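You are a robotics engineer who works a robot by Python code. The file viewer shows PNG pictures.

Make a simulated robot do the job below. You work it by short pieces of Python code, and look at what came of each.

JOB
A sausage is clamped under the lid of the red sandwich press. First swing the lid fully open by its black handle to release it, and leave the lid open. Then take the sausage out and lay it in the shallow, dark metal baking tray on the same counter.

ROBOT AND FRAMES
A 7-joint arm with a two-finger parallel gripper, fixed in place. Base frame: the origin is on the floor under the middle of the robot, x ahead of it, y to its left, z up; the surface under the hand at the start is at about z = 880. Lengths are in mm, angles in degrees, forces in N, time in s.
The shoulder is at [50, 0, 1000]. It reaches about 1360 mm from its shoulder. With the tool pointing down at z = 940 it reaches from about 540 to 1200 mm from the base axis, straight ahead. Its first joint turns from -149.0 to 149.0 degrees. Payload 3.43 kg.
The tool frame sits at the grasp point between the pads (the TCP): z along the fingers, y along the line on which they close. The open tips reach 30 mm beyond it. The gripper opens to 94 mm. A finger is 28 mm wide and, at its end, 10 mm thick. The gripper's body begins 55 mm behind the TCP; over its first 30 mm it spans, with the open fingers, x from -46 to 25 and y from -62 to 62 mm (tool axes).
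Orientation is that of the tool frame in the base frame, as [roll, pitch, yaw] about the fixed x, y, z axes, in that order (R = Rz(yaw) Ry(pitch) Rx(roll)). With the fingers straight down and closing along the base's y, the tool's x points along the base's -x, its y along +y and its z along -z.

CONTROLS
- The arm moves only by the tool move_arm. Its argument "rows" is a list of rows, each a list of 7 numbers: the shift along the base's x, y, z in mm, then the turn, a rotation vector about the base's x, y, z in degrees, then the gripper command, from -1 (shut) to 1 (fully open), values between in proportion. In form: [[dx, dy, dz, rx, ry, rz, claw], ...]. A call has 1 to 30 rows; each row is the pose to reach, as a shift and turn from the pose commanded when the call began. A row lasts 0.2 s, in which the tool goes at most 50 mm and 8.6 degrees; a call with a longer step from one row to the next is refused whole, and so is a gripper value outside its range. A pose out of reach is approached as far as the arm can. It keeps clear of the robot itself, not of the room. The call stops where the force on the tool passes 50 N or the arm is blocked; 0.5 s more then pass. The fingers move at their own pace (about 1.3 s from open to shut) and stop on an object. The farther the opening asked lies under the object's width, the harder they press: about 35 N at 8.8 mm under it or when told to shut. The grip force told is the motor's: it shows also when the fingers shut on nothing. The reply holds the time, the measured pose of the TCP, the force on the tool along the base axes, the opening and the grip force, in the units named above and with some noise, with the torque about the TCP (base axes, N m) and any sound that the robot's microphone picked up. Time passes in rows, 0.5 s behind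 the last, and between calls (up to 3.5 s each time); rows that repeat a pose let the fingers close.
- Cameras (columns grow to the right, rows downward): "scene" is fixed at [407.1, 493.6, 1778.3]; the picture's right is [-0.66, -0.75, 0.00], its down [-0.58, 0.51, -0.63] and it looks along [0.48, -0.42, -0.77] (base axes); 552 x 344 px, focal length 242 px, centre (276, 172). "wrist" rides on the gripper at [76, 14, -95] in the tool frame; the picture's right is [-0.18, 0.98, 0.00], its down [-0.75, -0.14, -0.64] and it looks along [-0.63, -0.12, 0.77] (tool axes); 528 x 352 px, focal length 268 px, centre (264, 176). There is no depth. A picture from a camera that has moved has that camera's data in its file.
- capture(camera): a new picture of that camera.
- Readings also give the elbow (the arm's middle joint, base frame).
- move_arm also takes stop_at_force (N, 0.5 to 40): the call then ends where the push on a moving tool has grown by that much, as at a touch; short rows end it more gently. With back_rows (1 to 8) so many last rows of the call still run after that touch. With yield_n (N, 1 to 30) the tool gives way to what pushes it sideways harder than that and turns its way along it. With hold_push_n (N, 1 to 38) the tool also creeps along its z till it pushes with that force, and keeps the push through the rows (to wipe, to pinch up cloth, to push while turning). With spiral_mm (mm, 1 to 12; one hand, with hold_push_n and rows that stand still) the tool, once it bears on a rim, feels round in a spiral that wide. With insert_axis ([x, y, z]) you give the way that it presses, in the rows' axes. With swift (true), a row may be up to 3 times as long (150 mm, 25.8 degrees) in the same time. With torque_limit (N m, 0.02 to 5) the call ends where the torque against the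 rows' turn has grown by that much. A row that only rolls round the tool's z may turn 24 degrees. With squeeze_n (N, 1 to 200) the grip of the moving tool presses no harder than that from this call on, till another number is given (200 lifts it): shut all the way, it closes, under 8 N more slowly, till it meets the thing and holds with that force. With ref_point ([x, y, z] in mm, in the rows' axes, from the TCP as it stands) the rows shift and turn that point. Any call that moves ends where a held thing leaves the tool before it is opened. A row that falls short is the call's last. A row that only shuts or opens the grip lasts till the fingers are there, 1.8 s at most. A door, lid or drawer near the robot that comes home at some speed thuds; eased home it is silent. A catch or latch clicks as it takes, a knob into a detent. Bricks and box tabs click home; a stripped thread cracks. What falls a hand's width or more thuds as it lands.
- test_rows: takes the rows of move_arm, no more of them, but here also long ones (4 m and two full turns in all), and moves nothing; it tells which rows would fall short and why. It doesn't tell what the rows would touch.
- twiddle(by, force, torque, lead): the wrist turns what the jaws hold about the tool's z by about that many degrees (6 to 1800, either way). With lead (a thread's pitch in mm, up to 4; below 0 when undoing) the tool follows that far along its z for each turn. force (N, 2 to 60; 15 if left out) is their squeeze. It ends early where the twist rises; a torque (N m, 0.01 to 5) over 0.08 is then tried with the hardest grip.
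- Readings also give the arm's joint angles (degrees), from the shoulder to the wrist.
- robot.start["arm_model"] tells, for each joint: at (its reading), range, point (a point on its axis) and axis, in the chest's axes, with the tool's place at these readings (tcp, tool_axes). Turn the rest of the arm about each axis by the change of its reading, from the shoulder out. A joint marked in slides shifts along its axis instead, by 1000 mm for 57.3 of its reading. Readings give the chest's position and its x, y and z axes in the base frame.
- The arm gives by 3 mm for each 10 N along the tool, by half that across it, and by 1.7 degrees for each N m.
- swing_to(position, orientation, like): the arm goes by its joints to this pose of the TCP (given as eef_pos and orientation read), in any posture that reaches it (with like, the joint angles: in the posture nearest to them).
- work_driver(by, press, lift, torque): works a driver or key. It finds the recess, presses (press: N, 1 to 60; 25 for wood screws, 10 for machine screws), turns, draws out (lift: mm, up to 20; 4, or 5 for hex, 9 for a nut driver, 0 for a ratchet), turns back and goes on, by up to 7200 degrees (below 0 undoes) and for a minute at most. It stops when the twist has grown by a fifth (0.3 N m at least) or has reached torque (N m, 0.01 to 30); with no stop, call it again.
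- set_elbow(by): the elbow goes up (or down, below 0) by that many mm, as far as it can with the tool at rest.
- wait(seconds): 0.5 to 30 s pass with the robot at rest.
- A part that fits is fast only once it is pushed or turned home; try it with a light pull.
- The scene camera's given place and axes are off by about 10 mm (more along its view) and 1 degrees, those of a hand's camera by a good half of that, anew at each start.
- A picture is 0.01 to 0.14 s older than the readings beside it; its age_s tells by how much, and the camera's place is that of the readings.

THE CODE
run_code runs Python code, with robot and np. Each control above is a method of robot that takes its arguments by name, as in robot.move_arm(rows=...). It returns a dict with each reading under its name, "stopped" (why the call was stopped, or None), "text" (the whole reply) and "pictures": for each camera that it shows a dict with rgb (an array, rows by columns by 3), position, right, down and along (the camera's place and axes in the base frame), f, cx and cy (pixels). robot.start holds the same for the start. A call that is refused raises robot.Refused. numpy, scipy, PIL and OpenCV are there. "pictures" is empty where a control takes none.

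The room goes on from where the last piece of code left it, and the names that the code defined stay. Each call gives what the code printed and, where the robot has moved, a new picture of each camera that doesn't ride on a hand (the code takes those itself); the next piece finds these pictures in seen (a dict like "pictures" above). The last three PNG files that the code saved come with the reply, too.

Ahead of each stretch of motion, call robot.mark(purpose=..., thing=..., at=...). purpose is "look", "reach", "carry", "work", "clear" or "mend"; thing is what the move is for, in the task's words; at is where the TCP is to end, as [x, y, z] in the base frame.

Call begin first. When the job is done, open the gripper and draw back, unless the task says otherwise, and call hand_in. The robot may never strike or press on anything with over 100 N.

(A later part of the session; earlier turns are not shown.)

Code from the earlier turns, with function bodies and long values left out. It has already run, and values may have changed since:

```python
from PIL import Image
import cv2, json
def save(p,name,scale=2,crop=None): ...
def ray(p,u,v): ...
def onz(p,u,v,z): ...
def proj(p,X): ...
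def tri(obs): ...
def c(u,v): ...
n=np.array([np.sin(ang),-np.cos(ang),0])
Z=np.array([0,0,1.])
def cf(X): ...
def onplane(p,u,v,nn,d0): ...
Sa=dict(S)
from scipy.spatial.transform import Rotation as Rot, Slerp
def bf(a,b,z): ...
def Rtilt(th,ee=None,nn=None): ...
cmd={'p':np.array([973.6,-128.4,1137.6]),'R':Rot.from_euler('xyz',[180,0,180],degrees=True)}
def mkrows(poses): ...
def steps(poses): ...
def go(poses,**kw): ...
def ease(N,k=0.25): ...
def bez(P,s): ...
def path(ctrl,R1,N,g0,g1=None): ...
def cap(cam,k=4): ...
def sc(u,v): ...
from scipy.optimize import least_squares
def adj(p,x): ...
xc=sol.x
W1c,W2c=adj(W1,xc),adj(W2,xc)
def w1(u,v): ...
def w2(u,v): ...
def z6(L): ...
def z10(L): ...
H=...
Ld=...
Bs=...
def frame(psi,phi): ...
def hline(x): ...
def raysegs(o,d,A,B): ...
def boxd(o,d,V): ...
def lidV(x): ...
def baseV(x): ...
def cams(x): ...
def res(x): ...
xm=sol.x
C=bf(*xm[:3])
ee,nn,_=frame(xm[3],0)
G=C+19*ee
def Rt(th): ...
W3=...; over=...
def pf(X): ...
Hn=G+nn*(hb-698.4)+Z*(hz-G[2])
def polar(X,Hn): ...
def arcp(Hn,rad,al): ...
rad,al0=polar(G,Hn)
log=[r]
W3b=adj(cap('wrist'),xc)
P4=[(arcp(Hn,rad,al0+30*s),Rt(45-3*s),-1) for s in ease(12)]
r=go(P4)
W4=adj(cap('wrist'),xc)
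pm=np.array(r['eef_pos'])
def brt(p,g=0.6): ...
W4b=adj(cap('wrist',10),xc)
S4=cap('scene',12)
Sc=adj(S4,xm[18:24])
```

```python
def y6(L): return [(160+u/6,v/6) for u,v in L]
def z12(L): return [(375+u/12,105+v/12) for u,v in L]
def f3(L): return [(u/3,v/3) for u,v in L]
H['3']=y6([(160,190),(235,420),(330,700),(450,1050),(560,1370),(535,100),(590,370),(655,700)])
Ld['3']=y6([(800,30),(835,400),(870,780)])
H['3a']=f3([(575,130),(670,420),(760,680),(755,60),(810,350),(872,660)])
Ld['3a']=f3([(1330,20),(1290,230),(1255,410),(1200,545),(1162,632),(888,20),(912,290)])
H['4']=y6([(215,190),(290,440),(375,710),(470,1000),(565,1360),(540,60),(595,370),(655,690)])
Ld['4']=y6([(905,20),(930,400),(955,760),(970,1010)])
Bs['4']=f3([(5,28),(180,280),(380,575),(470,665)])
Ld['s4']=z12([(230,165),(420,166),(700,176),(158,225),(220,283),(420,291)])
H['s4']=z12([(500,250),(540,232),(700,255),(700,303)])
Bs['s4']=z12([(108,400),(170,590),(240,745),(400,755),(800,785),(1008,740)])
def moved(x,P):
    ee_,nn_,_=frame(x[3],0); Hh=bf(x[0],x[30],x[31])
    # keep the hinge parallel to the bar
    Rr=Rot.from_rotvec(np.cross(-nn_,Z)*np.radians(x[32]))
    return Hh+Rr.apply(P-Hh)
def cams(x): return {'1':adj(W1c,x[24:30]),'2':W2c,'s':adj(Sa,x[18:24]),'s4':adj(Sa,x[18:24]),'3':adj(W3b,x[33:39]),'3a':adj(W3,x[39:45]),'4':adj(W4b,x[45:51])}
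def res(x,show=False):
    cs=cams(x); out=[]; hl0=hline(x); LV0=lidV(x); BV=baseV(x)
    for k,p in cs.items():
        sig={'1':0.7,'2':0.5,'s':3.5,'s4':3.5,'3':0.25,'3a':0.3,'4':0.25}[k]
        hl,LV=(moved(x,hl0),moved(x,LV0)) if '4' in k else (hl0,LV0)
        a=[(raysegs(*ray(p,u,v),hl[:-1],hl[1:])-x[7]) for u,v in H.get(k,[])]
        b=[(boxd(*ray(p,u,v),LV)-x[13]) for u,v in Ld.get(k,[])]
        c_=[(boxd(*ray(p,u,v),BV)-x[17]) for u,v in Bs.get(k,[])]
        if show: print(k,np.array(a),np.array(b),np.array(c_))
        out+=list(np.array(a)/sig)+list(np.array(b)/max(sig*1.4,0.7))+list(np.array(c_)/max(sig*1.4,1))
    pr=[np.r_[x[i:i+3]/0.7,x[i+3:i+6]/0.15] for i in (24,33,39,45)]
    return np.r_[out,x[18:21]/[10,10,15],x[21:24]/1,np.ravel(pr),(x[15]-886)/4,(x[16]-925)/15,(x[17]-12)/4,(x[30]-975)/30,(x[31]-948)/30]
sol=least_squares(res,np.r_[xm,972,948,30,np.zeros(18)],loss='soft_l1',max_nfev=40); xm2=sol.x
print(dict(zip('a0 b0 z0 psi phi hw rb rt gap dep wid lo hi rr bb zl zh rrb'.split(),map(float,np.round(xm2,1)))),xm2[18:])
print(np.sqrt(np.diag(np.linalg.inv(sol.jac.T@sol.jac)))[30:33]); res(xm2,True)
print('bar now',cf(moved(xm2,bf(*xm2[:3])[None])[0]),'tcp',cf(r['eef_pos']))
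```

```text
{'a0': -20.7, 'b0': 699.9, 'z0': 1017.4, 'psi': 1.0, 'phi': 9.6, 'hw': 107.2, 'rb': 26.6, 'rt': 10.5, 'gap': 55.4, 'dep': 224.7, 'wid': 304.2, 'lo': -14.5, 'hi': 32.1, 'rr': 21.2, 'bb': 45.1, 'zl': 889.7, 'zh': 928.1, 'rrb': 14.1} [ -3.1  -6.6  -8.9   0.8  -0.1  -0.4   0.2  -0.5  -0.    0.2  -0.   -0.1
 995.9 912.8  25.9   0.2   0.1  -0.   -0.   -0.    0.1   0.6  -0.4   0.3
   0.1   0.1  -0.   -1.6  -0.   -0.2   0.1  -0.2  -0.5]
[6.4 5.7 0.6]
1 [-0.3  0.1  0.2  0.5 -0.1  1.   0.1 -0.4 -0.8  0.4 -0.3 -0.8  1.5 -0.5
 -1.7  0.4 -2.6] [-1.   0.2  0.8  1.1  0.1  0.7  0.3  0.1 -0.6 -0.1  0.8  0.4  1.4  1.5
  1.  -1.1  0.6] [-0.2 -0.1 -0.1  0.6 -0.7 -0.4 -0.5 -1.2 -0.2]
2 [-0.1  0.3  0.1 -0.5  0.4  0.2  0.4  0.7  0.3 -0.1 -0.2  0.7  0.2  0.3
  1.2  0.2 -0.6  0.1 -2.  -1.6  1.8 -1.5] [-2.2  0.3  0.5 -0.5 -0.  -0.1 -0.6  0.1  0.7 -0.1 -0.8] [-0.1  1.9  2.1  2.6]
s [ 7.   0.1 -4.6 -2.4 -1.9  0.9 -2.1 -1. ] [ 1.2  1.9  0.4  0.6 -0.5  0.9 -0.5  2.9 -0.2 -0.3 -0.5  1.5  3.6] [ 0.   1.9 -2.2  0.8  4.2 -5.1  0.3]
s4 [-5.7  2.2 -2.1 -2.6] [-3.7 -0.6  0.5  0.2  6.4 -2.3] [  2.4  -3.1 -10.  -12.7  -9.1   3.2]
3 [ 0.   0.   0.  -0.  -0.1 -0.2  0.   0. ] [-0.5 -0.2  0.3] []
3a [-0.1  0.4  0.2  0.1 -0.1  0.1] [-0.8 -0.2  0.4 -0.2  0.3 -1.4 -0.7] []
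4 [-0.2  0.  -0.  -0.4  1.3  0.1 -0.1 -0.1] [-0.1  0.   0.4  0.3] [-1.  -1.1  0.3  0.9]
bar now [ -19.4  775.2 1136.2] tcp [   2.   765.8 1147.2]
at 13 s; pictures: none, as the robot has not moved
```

```python
for uv in [(349.6,5),(359,27.5),(486,35.5)]:
    print(uv,[cf(onplane(Sc,*uv,n,d)) for d in (850,900,1190)])
Hn=G+nn*(982-698.4)+Z*(933-G[2]); rad=295.4
r0,a0_=polar(cmd['p'],Hn); print(r0,a0_)
gop=lambda w:2*w/94-1
ss=ease(13)
P5=[(arcp(Hn,r0+(rad-r0)*min(1,max(0,(s-0.08)/0.5)),a0_+(74-a0_)*s),Rt(42-3*s),gop(30)) for s in ss]
print(steps(P5))
r=go(P5); log.append(r)
W5=adj(cap('wrist',8),xc); pm=np.array(r['eef_pos'])
save(brt(W5),'w.png',6,(160,0,360,235)); over(brt(W5,0.8),[Hn+k*ee for k in range(-170,131,20)],'w2.png')
S5=cap('scene',8); save(brt(S5,0.8),'s.png',7,(360,50,510,190))
```

```text
(349.6, 5) [array([ 482.1,  850. , 1537.1]), array([ 473.8,  900. , 1523.7]), array([ 425.5, 1190. , 1446.1])]
(359, 27.5) [array([ 435.6,  850. , 1474.1]), array([ 424.8,  900. , 1457.3]), array([ 361.8, 1190. , 1359.7])]
(486, 35.5) [array([  20.2,  850. , 1467.5]), array([ -13.3,  900. , 1450.4]), array([-207.6, 1190. , 1350.8])]
299.92672983977644 45.15763700450911
(np.float64(14.116011621218394), np.float64(0.28118240807498907))
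t: 16.9
eef_pos: [625.9, -645.4, 1221.7]
orientation: [129.1, -0.1, 44.8]
ft_force: [-3.2, 4.6, 10.9]
ft_torque: [0.09, 0.13, 0.05]
opening: 33.2
gripper_force: 0.1
joint angles: [48.9, 116.1, 8.3, 8.3, 3.3, -65.4, 86.3]
elbow: [457.4, -470.9, 1304.8]
joints allow a turn about the tool's z of: [80.0, -250.0]
chest position: [-0.2, 0.7, 1000.5]
chest axes: [[1.0, 0.0, 0.0003], [0.0, 1.0, -0.0004], [-0.0003, 0.0004, 1.0]]
counter frame [   3.5  899.  1221.7]
at 17 s; pictures: scene, w.png, w2.png, s.png
```

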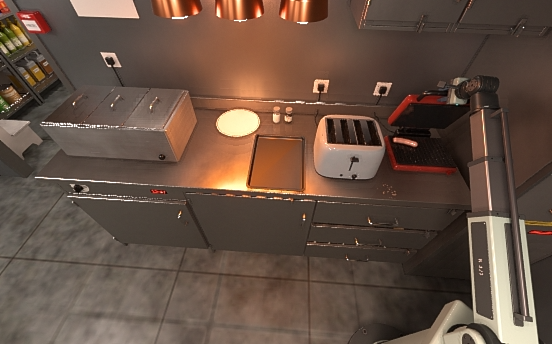

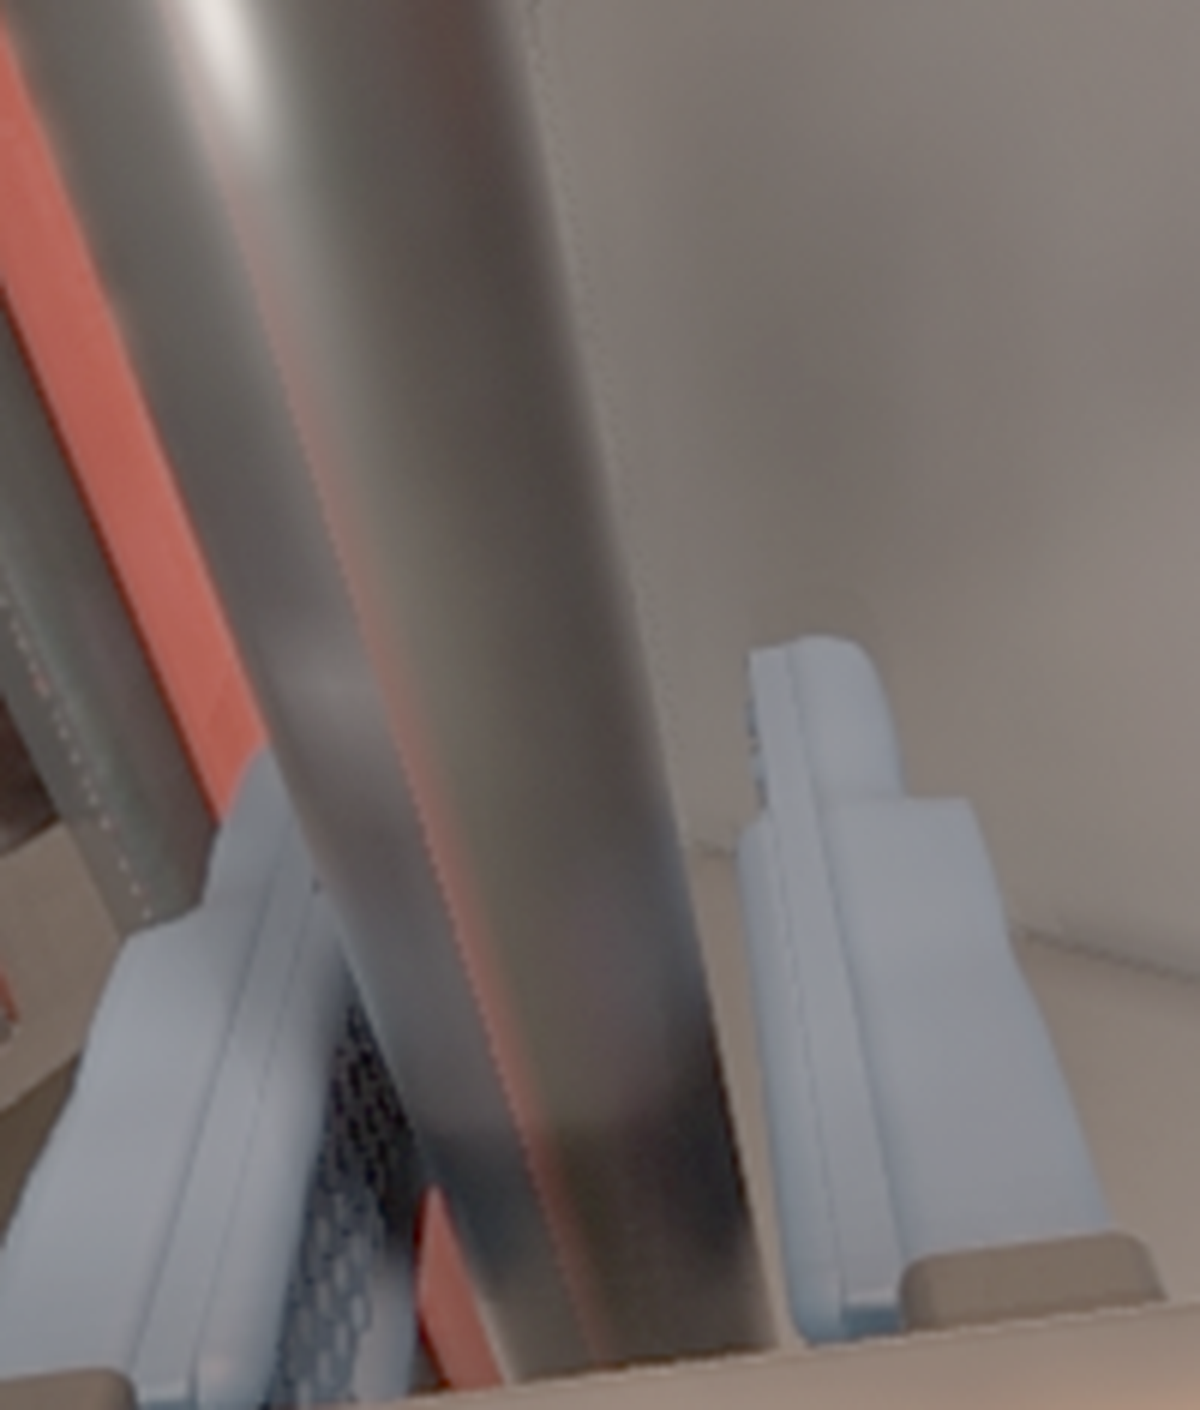

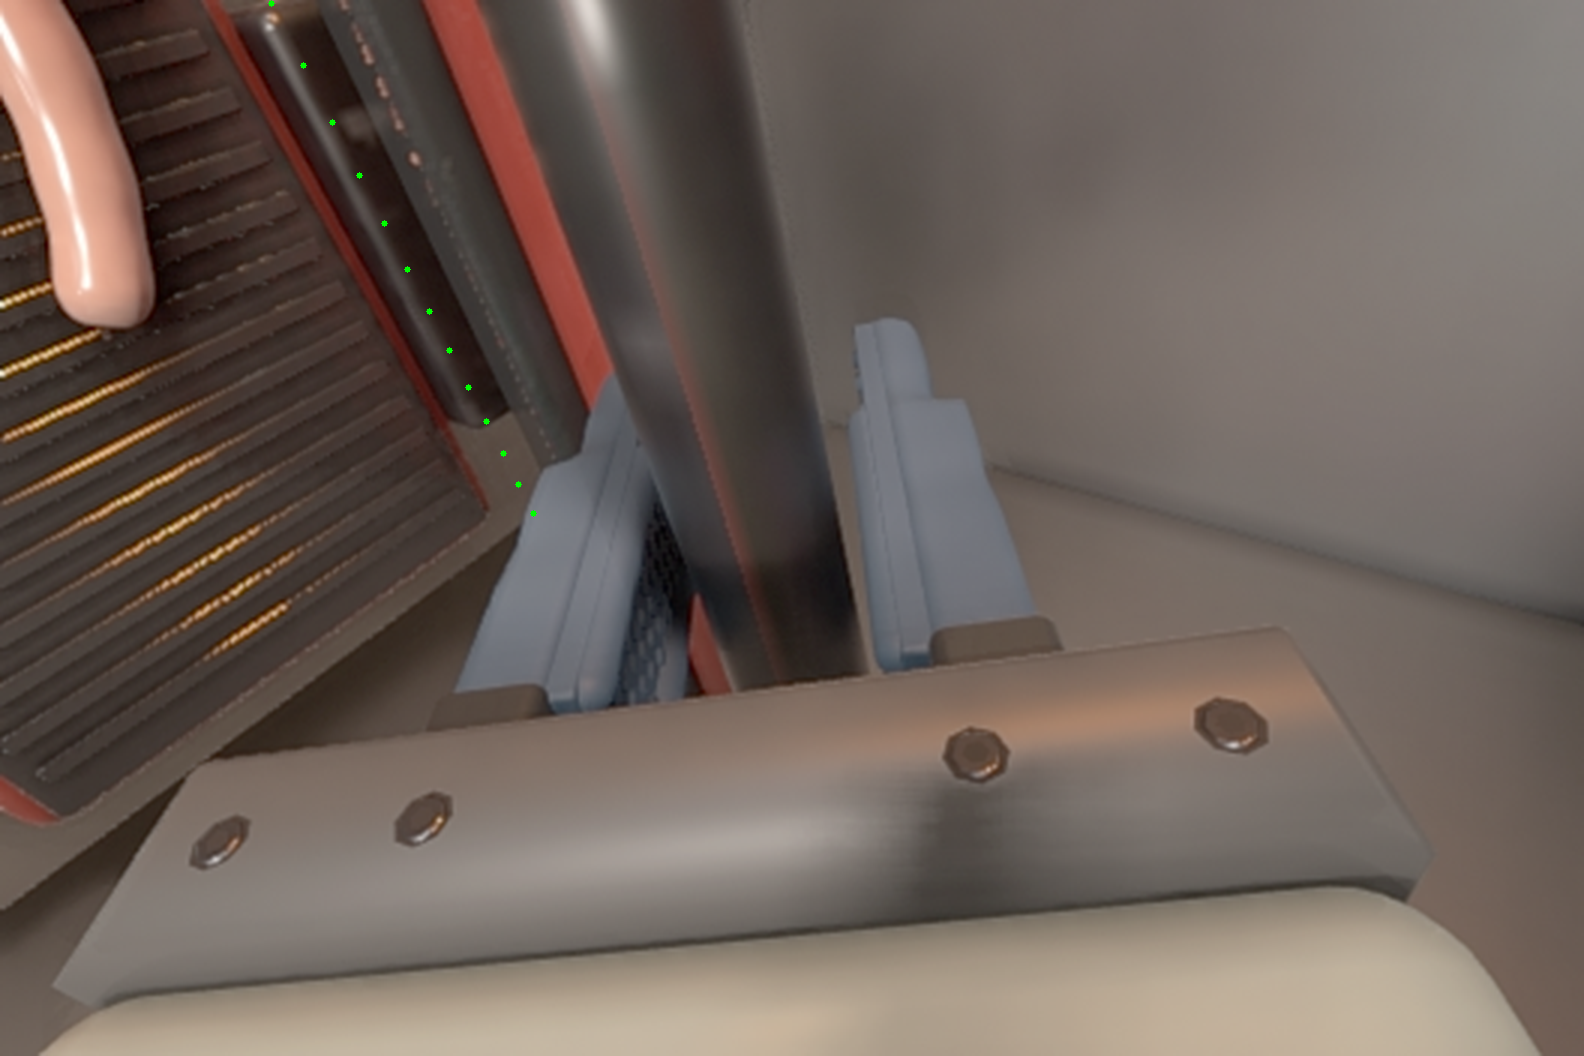

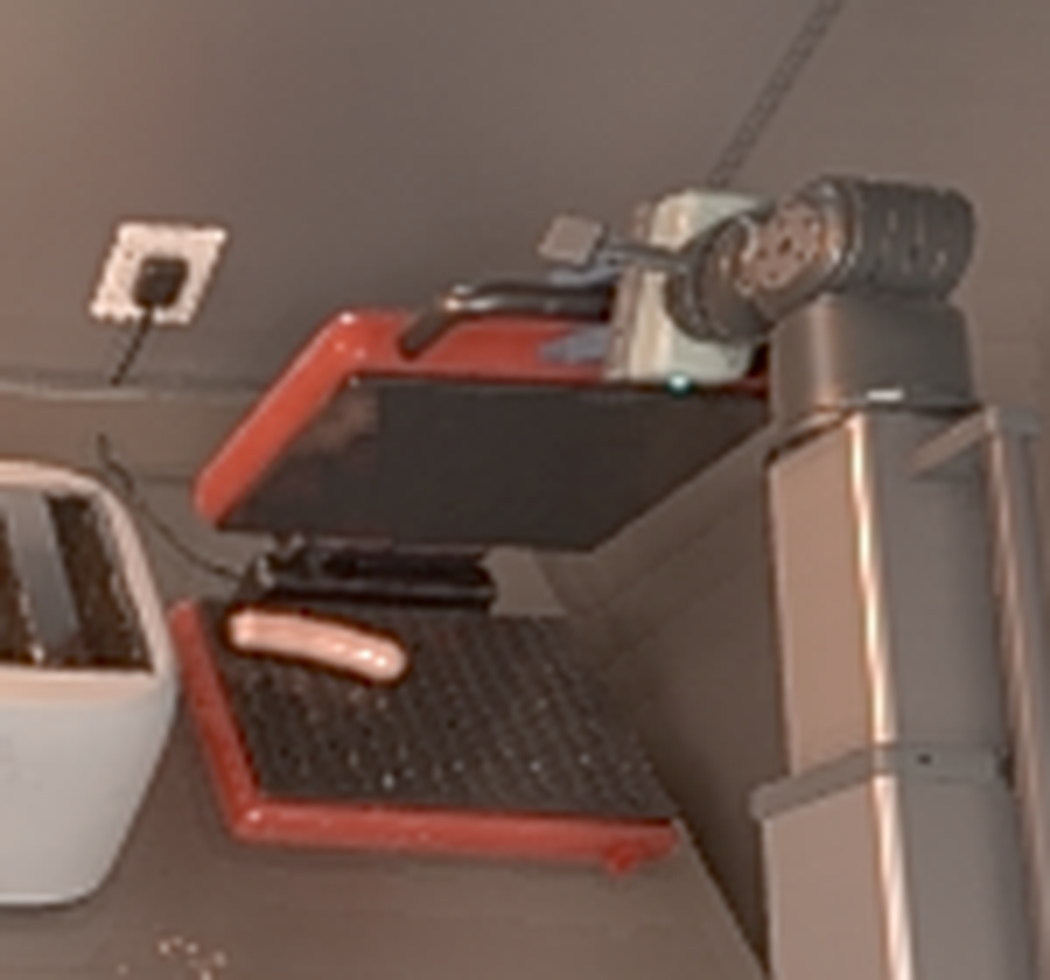

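```python
def crop(p,box,s): 
    im=Image.fromarray(brt(p,0.8)['rgb']).crop(box); return np.array(im.resize((im.width*s,im.height*s),Image.LANCZOS))
box=(378,122,470,182); ims=[]
for p in (Sa,S4,S5):
    im=crop(p,box,11).copy()
    for u in range(380,470,10):
        for v in range(130,182,10): cv2.circle(im,((u-378)*11,(v-122)*11),2,(0,255,0),-1)
    ims.append(im)
Image.fromarray(np.vstack(ims)).save('cmp.png')
save(brt(W4b,0.8),'w4.png',3)
print(robot.capture(camera='scene')['text'])
```

```text
taken
at 17 s; pictures: cmp.png, w4.png
```

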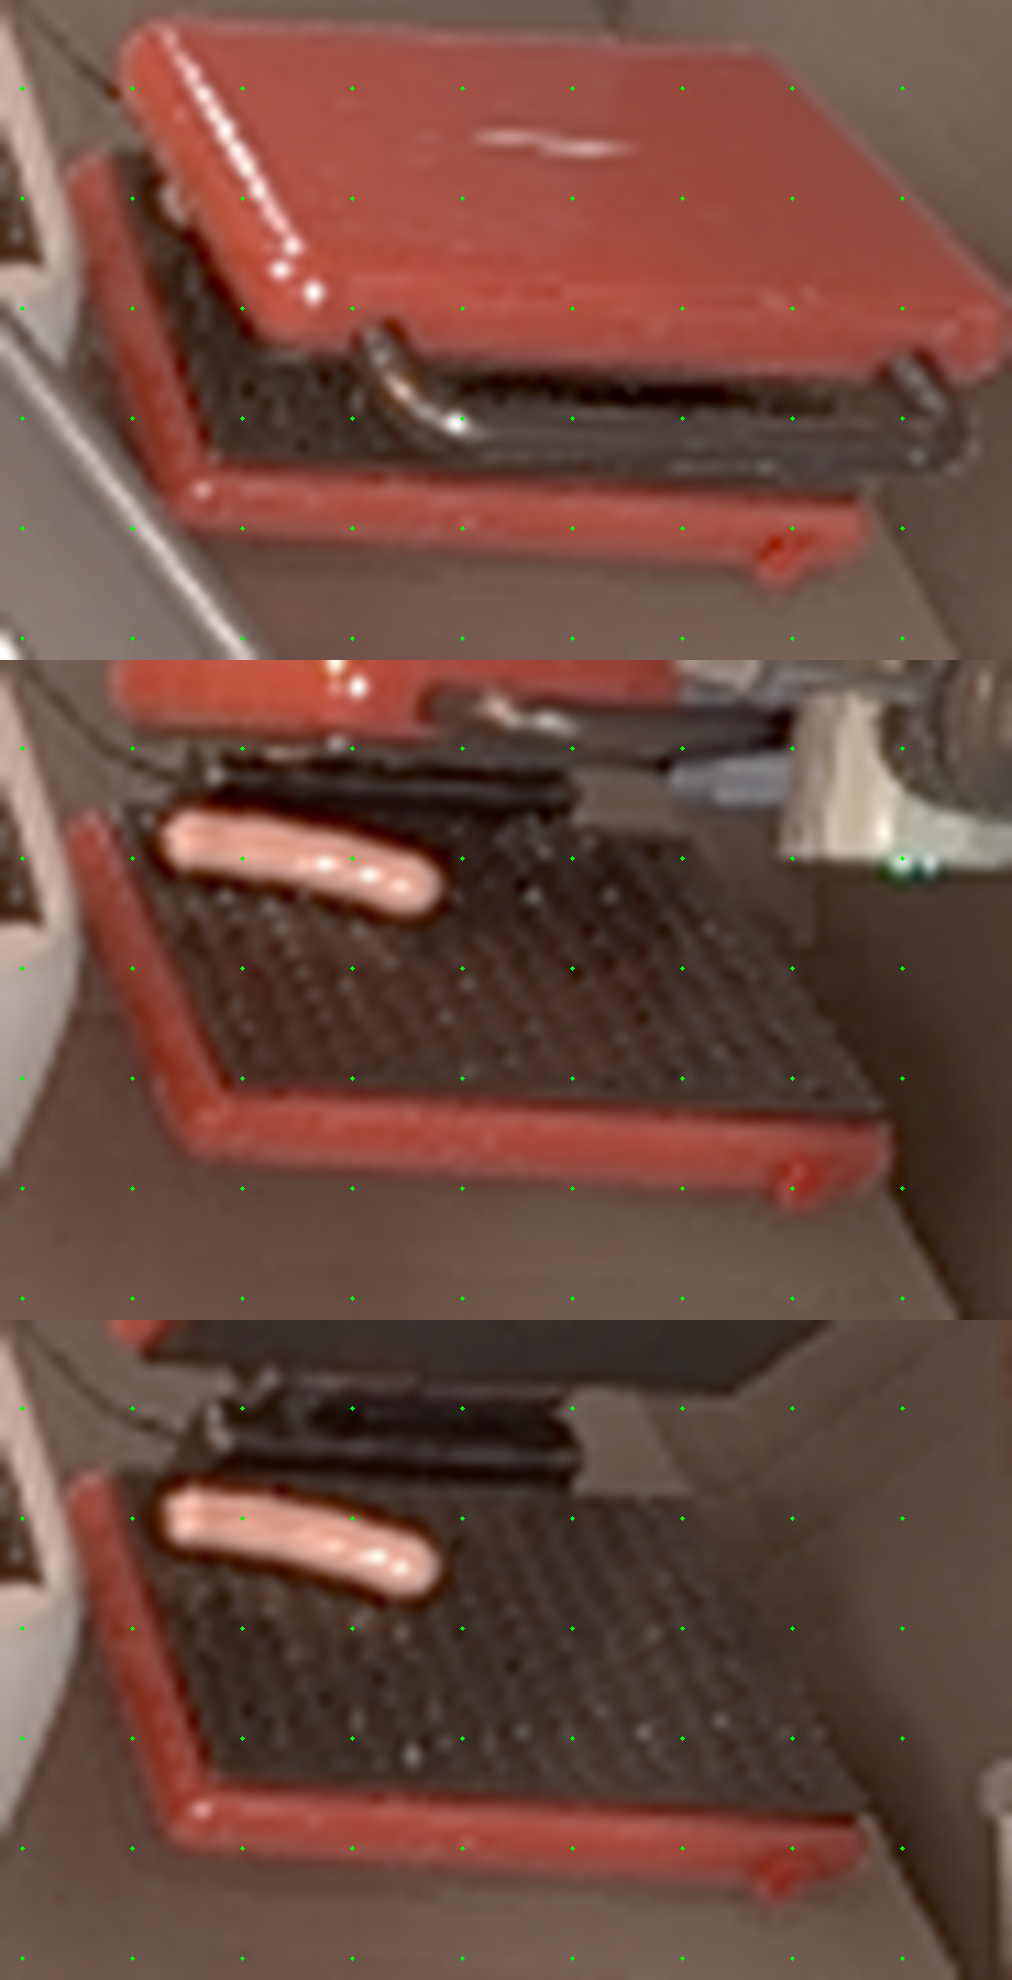

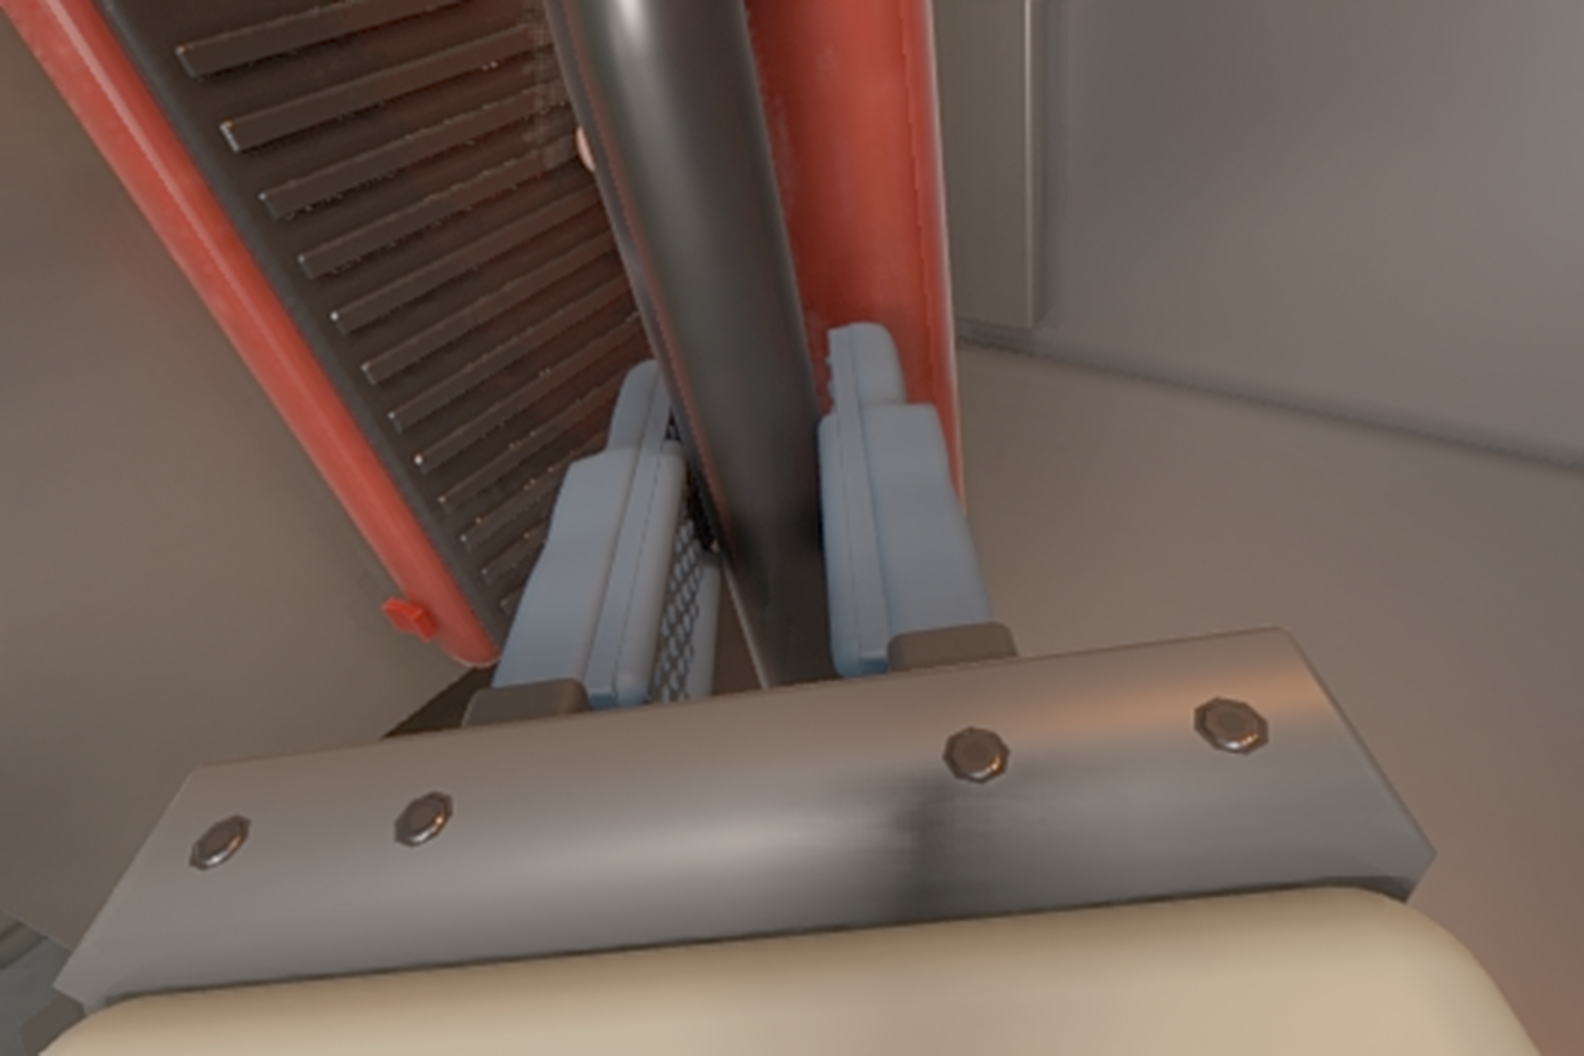

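```python
for D in (H,Ld,Bs):
    D.pop('4',None); D.pop('s4',None)
def z7(L): return [(360+u/7,50+v/7) for u,v in L]
H['4']=y6([(60,150),(150,410),(252,700),(345,940),(440,1195),(505,1380),(535,50),(590,370),(648,690),(715,1020),(775,1340)])
Ld['s4']=z7([(193,497),(250,405),(325,322),(350,311),(410,314),(210,522)])
H['s4']=z7([(400,340),(440,297),(520,284),(600,287),(520,311),(425,345)])
Bs['s4']=z7([(168,620),(200,730),(235,830),(400,843),(560,853),(678,835)])
def cams(x): return {'1':adj(W1c,x[24:30]),'2':W2c,'s':adj(Sa,x[18:24]),'s4':adj(Sa,x[18:24]),'3':adj(W3b,x[33:39]),'3a':adj(W3,x[39:45]),'4':adj(W5,x[45:51])}
sol=least_squares(res,np.r_[xm,995,948,55,np.zeros(18)],loss='soft_l1',max_nfev=40); xm3=sol.x
print(dict(zip('a0 b0 z0 psi phi hw rb rt gap dep wid lo hi rr bb zl zh rrb'.split(),map(float,np.round(xm3,1)))),xm3[18:])
print(np.sqrt(np.diag(np.linalg.inv(sol.jac.T@sol.jac)))[30:33]); res(xm3,True)
print('bar now',cf(moved(xm3,bf(*xm3[:3])[None])[0]),'tcp',cf(r['eef_pos']))
def barfit(p,pts,r,rt=10.5):
    Rm=Rot.from_euler('xyz',r['orientation'],degrees=True); pm=np.array(r['eef_pos'])
    def f(x):
        c_=pm+Rm.apply([0,x[0],x[1]])
        return [raysegs(*ray(p,u,v),(c_-200*ee)[None],(c_+200*ee)[None])-rt for u,v in pts]
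    s=least_squares(f,[0.,0.]); c_=pm+Rm.apply([0,*s.x]); print('bar in tool y,z',s.x,'cf',cf(c_),'res',np.round(s.fun,2)); return c_
B0=barfit(W3b,H['3'],log[0]); B5=barfit(W5,H['4'],log[2])
```

```text
{'a0': -19.1, 'b0': 698.7, 'z0': 1019.3, 'psi': 1.0, 'phi': 9.8, 'hw': 106.1, 'rb': 26.1, 'rt': 10.4, 'gap': 55.0, 'dep': 225.7, 'wid': 301.2, 'lo': -14.1, 'hi': 31.6, 'rr': 20.6, 'bb': 45.2, 'zl': 889.4, 'zh': 927.8, 'rrb': 15.7} [ -0.4  -7.7  -3.2   0.7   0.   -0.5   0.3  -0.2   0.1   0.2  -0.   -0.1
 995.5 948.4  55.8   0.4   0.2  -0.3  -0.   -0.    0.1   0.8  -0.4   0.2
   0.1   0.1  -0.   -0.    0.    0.1   0.    0.1  -0.3]
[7.4 6.6 1.7]
1 [-0.2  0.2  0.3  0.5 -0.1  1.   0.1 -0.3 -0.5  0.7 -0.1 -0.7  1.4 -0.6
 -1.7  0.3 -2.7] [-1.3  0.   0.6  1.  -0.4  0.4  0.3  0.2 -0.5  0.   0.7  0.3  1.2  1.3
  0.8 -0.5  1.1] [-0.2 -0.1 -0.1  0.6  0.1 -0.2 -0.8 -1.5 -0.1]
2 [-0.1  0.4  0.2 -0.5  0.5  0.2  0.4  0.7  0.3 -0.  -0.2  0.7  0.2  0.2
  1.4  0.4 -0.5  0.1 -2.1 -1.5  2.  -1.5] [-2.2  0.2  0.4 -0.5  0.3  0.  -0.7 -0.1  0.6 -0.2 -0.9] [-0.5  1.4  1.7  2.1]
s [ 7.1 -0.  -3.4 -2.6 -1.5  0.9 -3.1  0.2] [ 0.3  1.3  0.2  2.1  0.8  1.9 -0.4  2.6 -1.3 -0.5 -0.6 -0.3  3.6] [-1.4  0.7 -3.3  0.3  3.3 -1.8 -0.3]
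s4 [-3.4 -0.9 -3.2 -3.  -2.5 -4.3] [2.3 4.8 3.2 2.1 1.  3.7] [ 0.4 -1.4 -1.9 -3.3 -2.6 -3.3]
3 [-0.   0.   0.  -0.  -0.1 -0.2 -0.  -0. ] [-0.4 -0.1  0.4] []
3a [-0.1  0.3  0.1  0.1 -0.1 -0. ] [-0.8 -0.1  0.4 -0.1  0.2 -1.2 -0.6] []
4 [-0.3 -0.   0.2  0.  -0.1  0.2  0.5  0.1 -0.1  0.  -0.2] [] []
bar now [ -15.9  887.2 1233.6] tcp [   3.5  899.  1221.7]
bar in tool y,z [-1.1  3.1] cf [   2.   699.3 1017.3] res [-0.1  0.1  0.1 -0.  -0.1 -0.1  0.   0.1]
bar in tool y,z [  1.4 -16.4] cf [   3.3  887.2 1233.1] res [-0.5 -0.2  0.1  0.   0.1  0.4  0.5  0.2 -0.1 -0.1 -0.5]
at 17 s; pictures: none, as the robot has not moved
```

```python
Hn=G+nn*(995.5-698.4)+Z*(948.5-G[2]); rad,al5=polar(B5,Hn); print(rad,al5,polar(B0,Hn))
off0=cmd['p']-arcp(Hn,rad,al5); off1=Rt(40).apply([0,0,2.]); print(cf(off0))
ss=ease(12,0.3)
P6=[]
for i,s in enumerate(ss):
    k=min(1,(i+1)/4)
    P6.append((arcp(Hn,rad,al5+(91-al5)*s)+off0*(1-k)+off1*k,Rt(39+s),gop(30)))
print(steps(P6),[cf(p) for p,R,g in P6])
r=go(P6); log.append(r)
W6=adj(cap('wrist',8),xc); pm=np.array(r['eef_pos'])
save(brt(W6),'w.png',6,(160,0,360,235)); over(brt(W6,0.8),[Hn+k*ee for k in range(-170,131,20)],'w2.png')
S6=cap('scene',8); save(brt(S6,0.8),'s.png',7,(360,50,510,190))
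```

```text
304.5235148520088 69.1723123353893 (np.float64(304.03178490468844), np.float64(13.07737596882152))
[  0.2  13.4 -16.2]
(np.float64(12.340943259537557), np.float64(0.10638297872341121)) [array([   3.4,  901. , 1221.9]), array([   3.4,  904.6, 1228. ]), array([   3.6,  911.6, 1234.9]), array([   3.7,  920.5, 1242. ]), array([   3.9,  932.5, 1244.8]), array([   4.1,  944.6, 1247.2]), array([   4.3,  956.8, 1249.1]), array([   4.5,  969. , 1250.5]), array([   4.8,  981.4, 1251.3]), array([   4.9,  991.8, 1251.7]), array([   5.1,  998.8, 1251.7]), array([   5.1, 1002.3, 1251.7])]
t: 19.7
eef_pos: [699.1, -717.7, 1252.0]
orientation: [130.1, -0.1, 44.8]
ft_force: [0.5, -1.1, 1.1]
ft_torque: [0.02, -0.02, -0.02]
opening: 30.1
gripper_force: 0.0
joint angles: [48.4, 115.0, 11.5, 11.5, 2.7, -65.2, 86.8]
elbow: [533.2, -541.3, 1341.2]
joints allow a turn about the tool's z of: [80.0, -260.0]
chest position: [0.1, 0.4, 1000.5]
chest axes: [[1.0, 0.0, 0.0], [0.0, 1.0, 0.0], [0.0, 0.0, 1.0]]
counter frame [   6.1 1001.9 1252. ]
at 20 s; pictures: scene, w.png, w2.png, s.png
```

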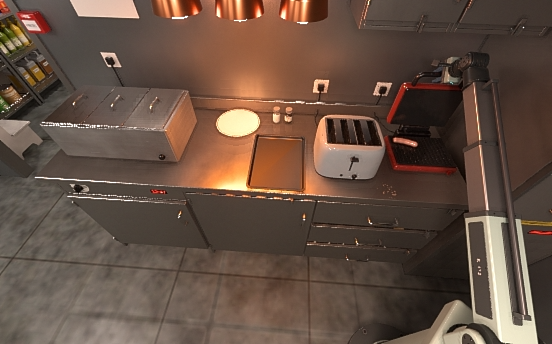

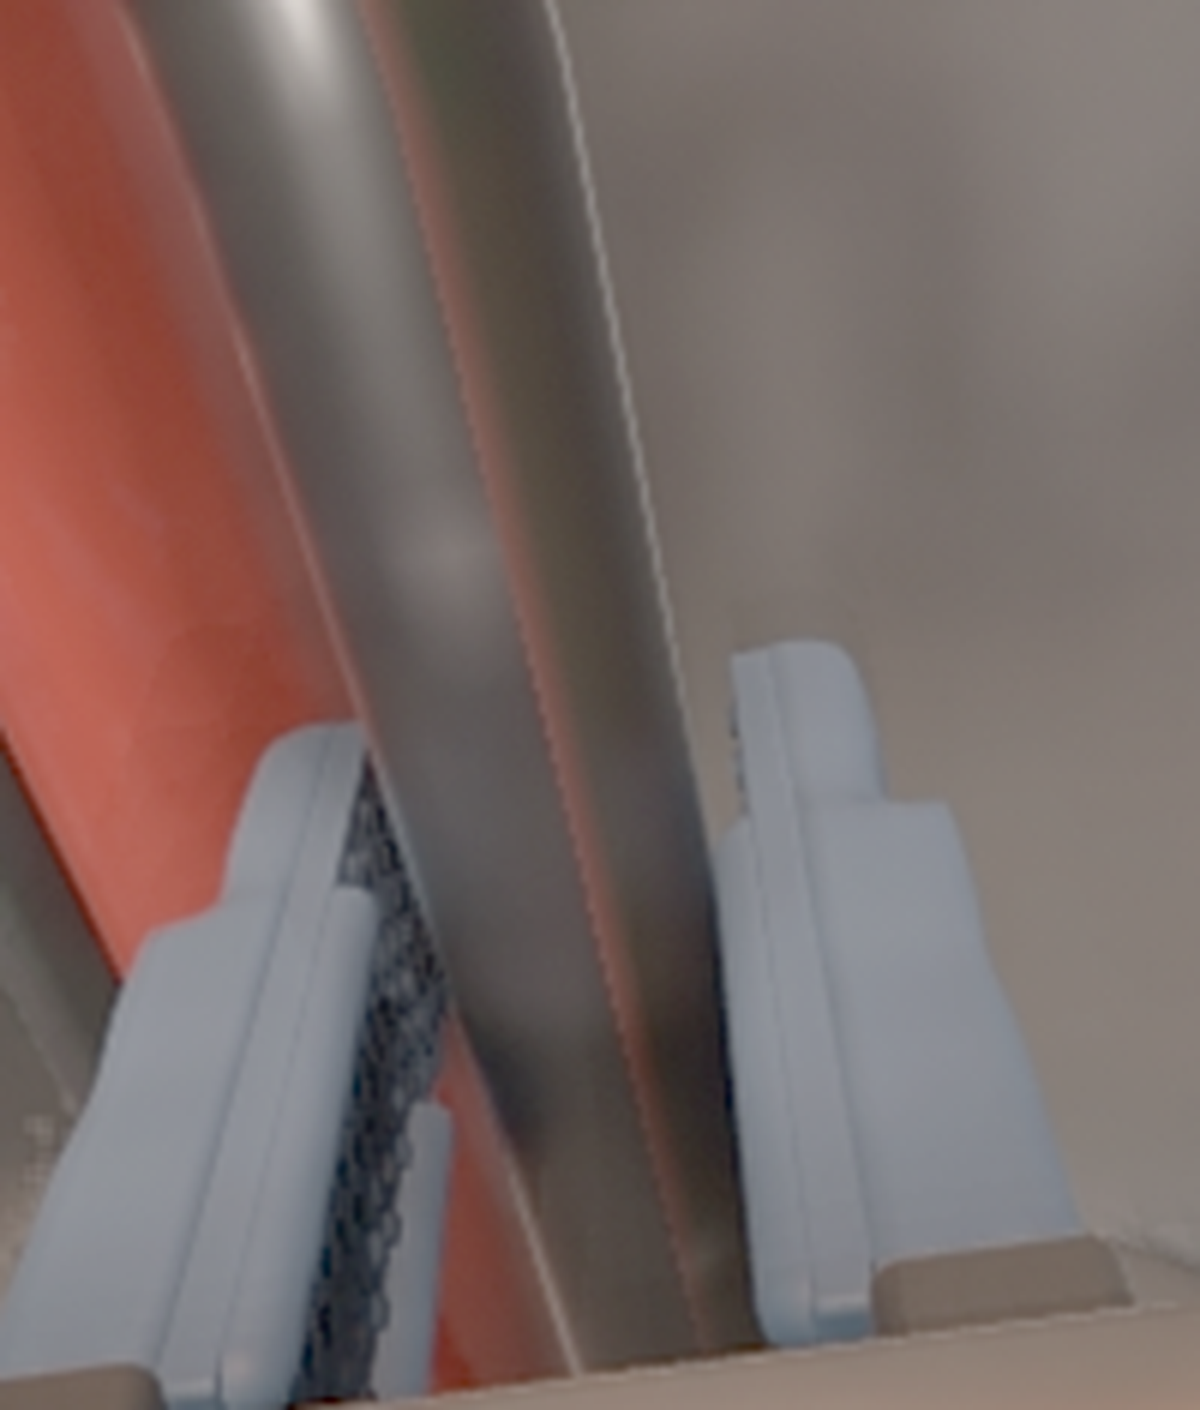

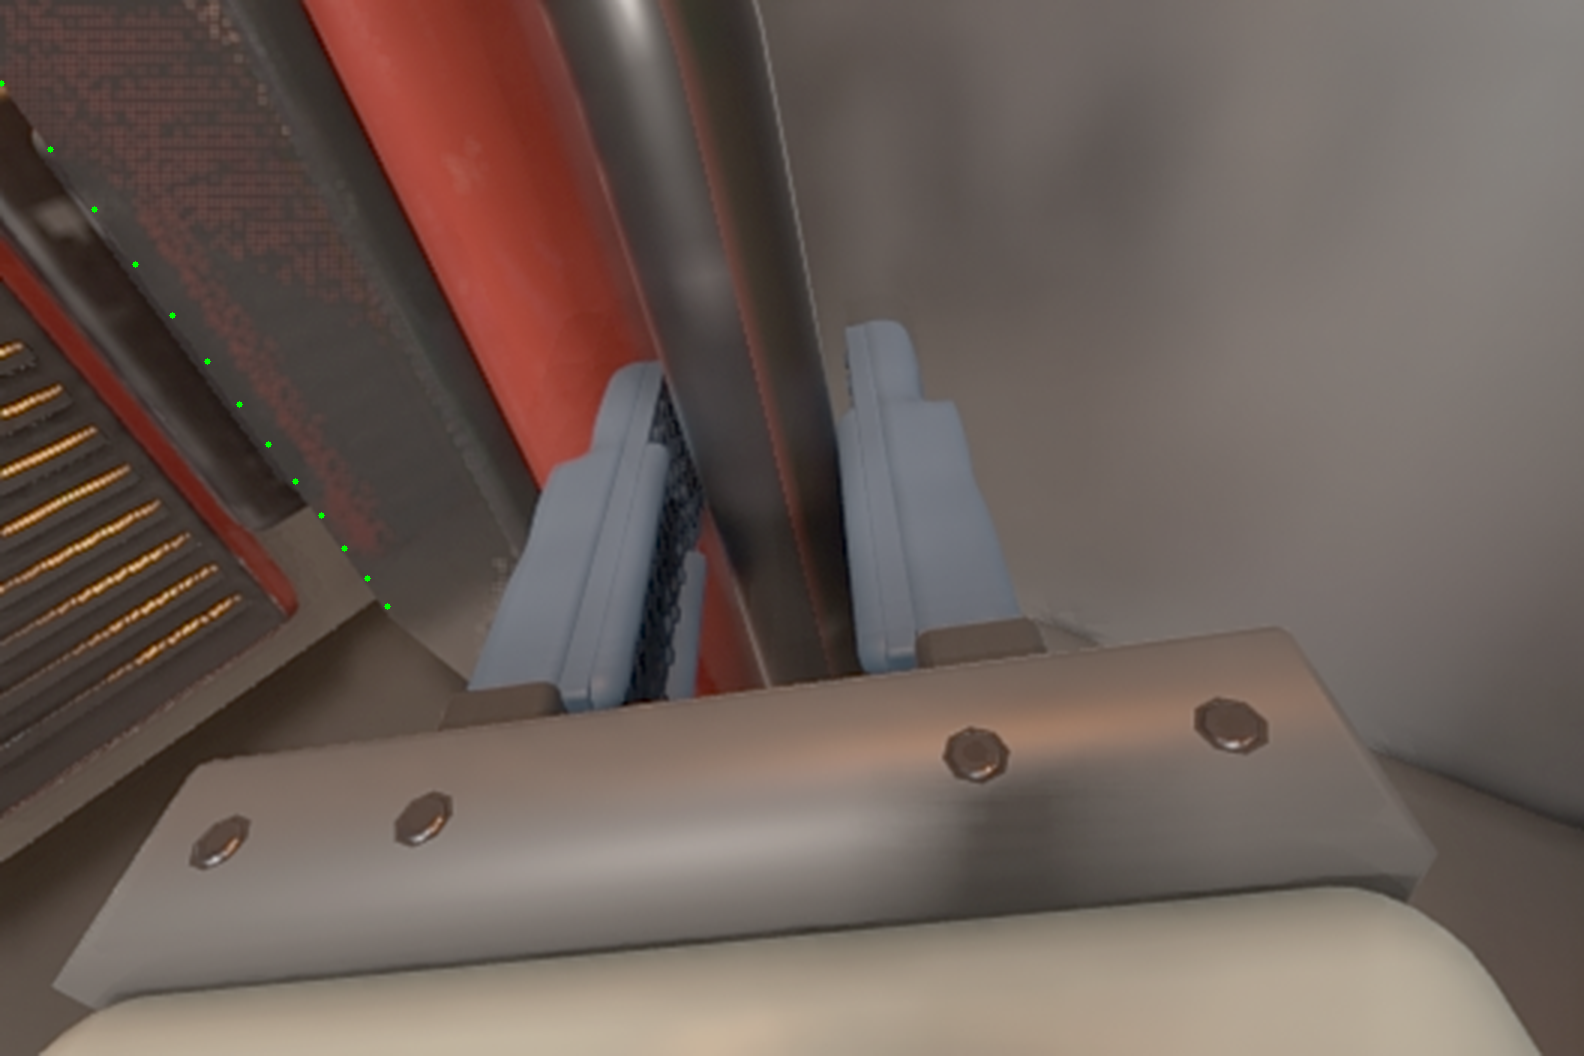

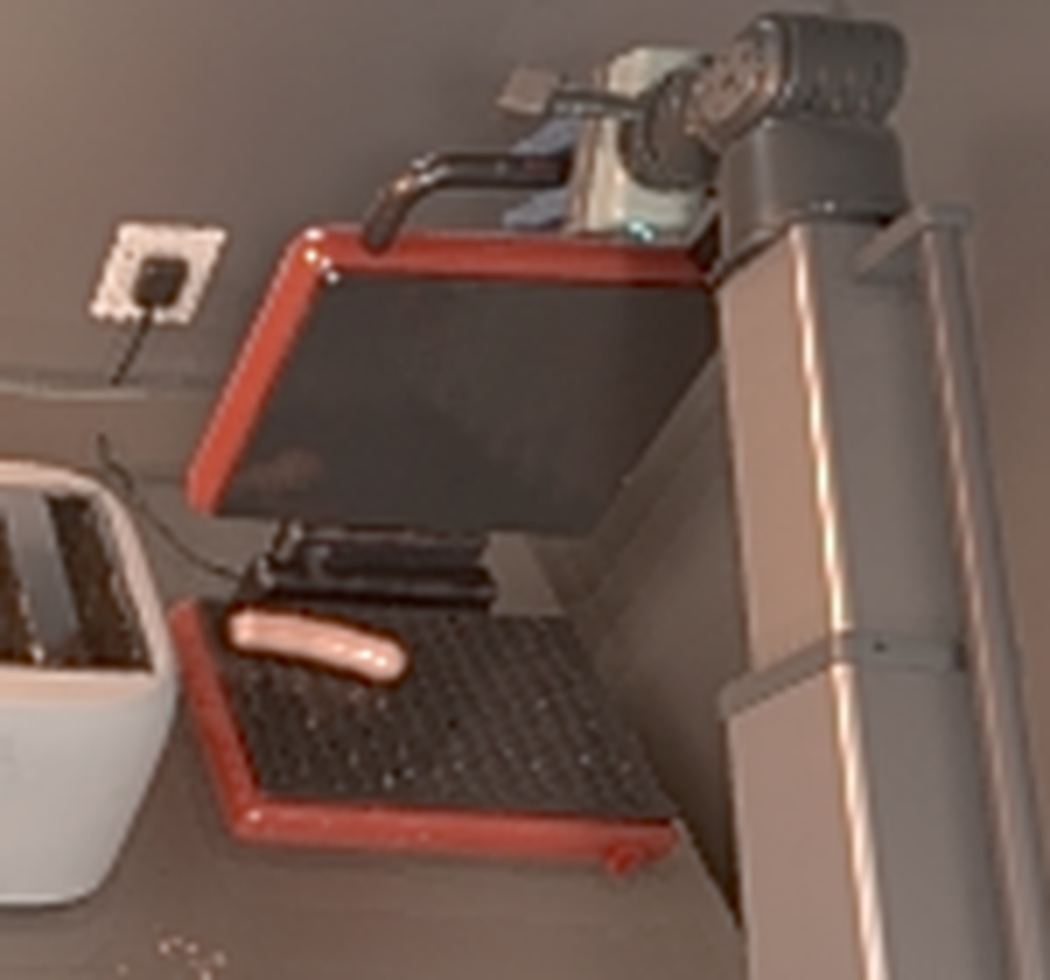

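```python
B6=barfit(W6,y6([(185,150),(265,410),(360,700),(450,1000),(515,1170),(580,1370),(565,50),(625,370),(688,690),(712,850)]),r)
def circ(Ps):
    Q=np.array([[p@nn,p[2]] for p in Ps]); s=least_squares(lambda x:np.hypot(Q[:,0]-x[0],Q[:,1]-x[1])-x[2],[995,948,304]); return s.x,s.fun
print(circ([(B0+C)/2,B5,B6]),pf(Hn),polar(B6,Hn))
S6c=adj(S6,xm3[18:24]); 
save(brt(S6,0.8),'s.png',5,(330,0,552,130))
```

```text
bar in tool y,z [2.6 1.1] cf [   6.1 1004.4 1253.3] res [-0.4 -0.1 -0.1  0.6 -0.   0.1 -0.  -0.   0.2 -0.2]
(array([996.6, 947.1, 306.2]), array([-0., -0.,  0.])) [-12.1 995.4 948.5] (np.float64(304.89528659012706), np.float64(91.68151614629515))
at 20 s; pictures: s.png
```

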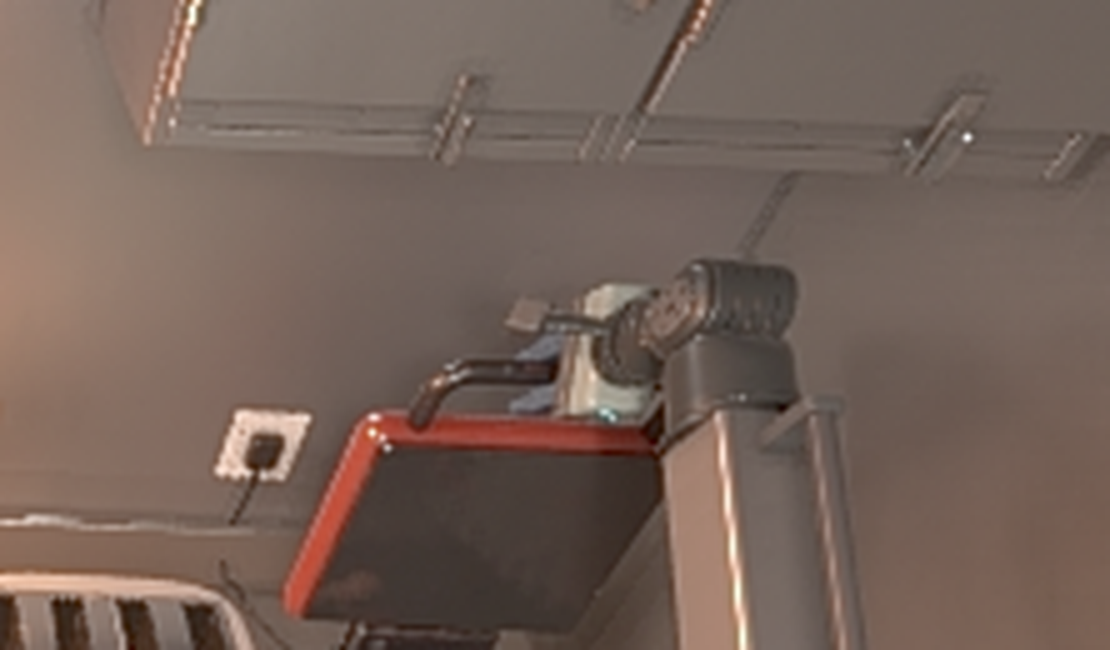

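```python
Hn=Hn+nn*(996.4-Hn@nn)+Z*(947.3-Hn[2]); rad,al6=polar(B6,Hn); print(rad,al6)
def tcp_at(al,th,y,z=0.5): return arcp(Hn,rad,al)-Rt(th).apply([0,y,z])
print(cf(tcp_at(al6,40,2.6,1.1)),cf(cmd['p']))
P7=[]
for i,s in enumerate(ease(14,0.15)):
    k=min(1,max(0,(i-1)/4))
    th=40-1*s
    P7.append((tcp_at(al6+(103-al6)*s,th,2.4+3.4*k),Rt(th),gop(37)))
print(steps(P7))
r=go(P7,stop_at_force=3); log.append(r)
def look():
    W=adj(cap('wrist',8),xc); save(brt(W),'w.png',6,(160,0,360,235))
    Sx=cap('scene',8); save(brt(Sx,0.8),'s.png',7,(360,50,510,190)); return W,Sx
W7,S7=look()
```

```text
306.06758421033055 91.49074878692157
[   5.1 1001.9 1252. ] [   5.1 1002.3 1251.7]
(np.float64(4.92340474481918), np.float64(0.07996953541508463))
t: 21.4
eef_pos: [711.7, -729.5, 1249.1]
orientation: [129.6, -0.2, 44.7]
ft_force: [2.1, -0.6, 2.1]
ft_torque: [-0.04, -0.06, -0.03]
opening: 37.7
gripper_force: 1.1
joint angles: [48.3, 114.4, 11.8, 11.8, 2.8, -64.0, 86.9]
elbow: [539.5, -550.8, 1337.2]
joints allow a turn about the tool's z of: [80.0, -260.0]
chest position: [0.1, 0.4, 1000.5]
chest axes: [[1.0, 0.0, 0.0], [0.0, 1.0, 0.0], [0.0, 0.0, 1.0]]
stopped in row 6: the force on the tool changed by as much as was asked; the commanded pose now lies on the row's line, as far along as the tool got
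counter frame [   7.  1019.1 1249.1]
at 21 s; pictures: scene, w.png, s.png
```

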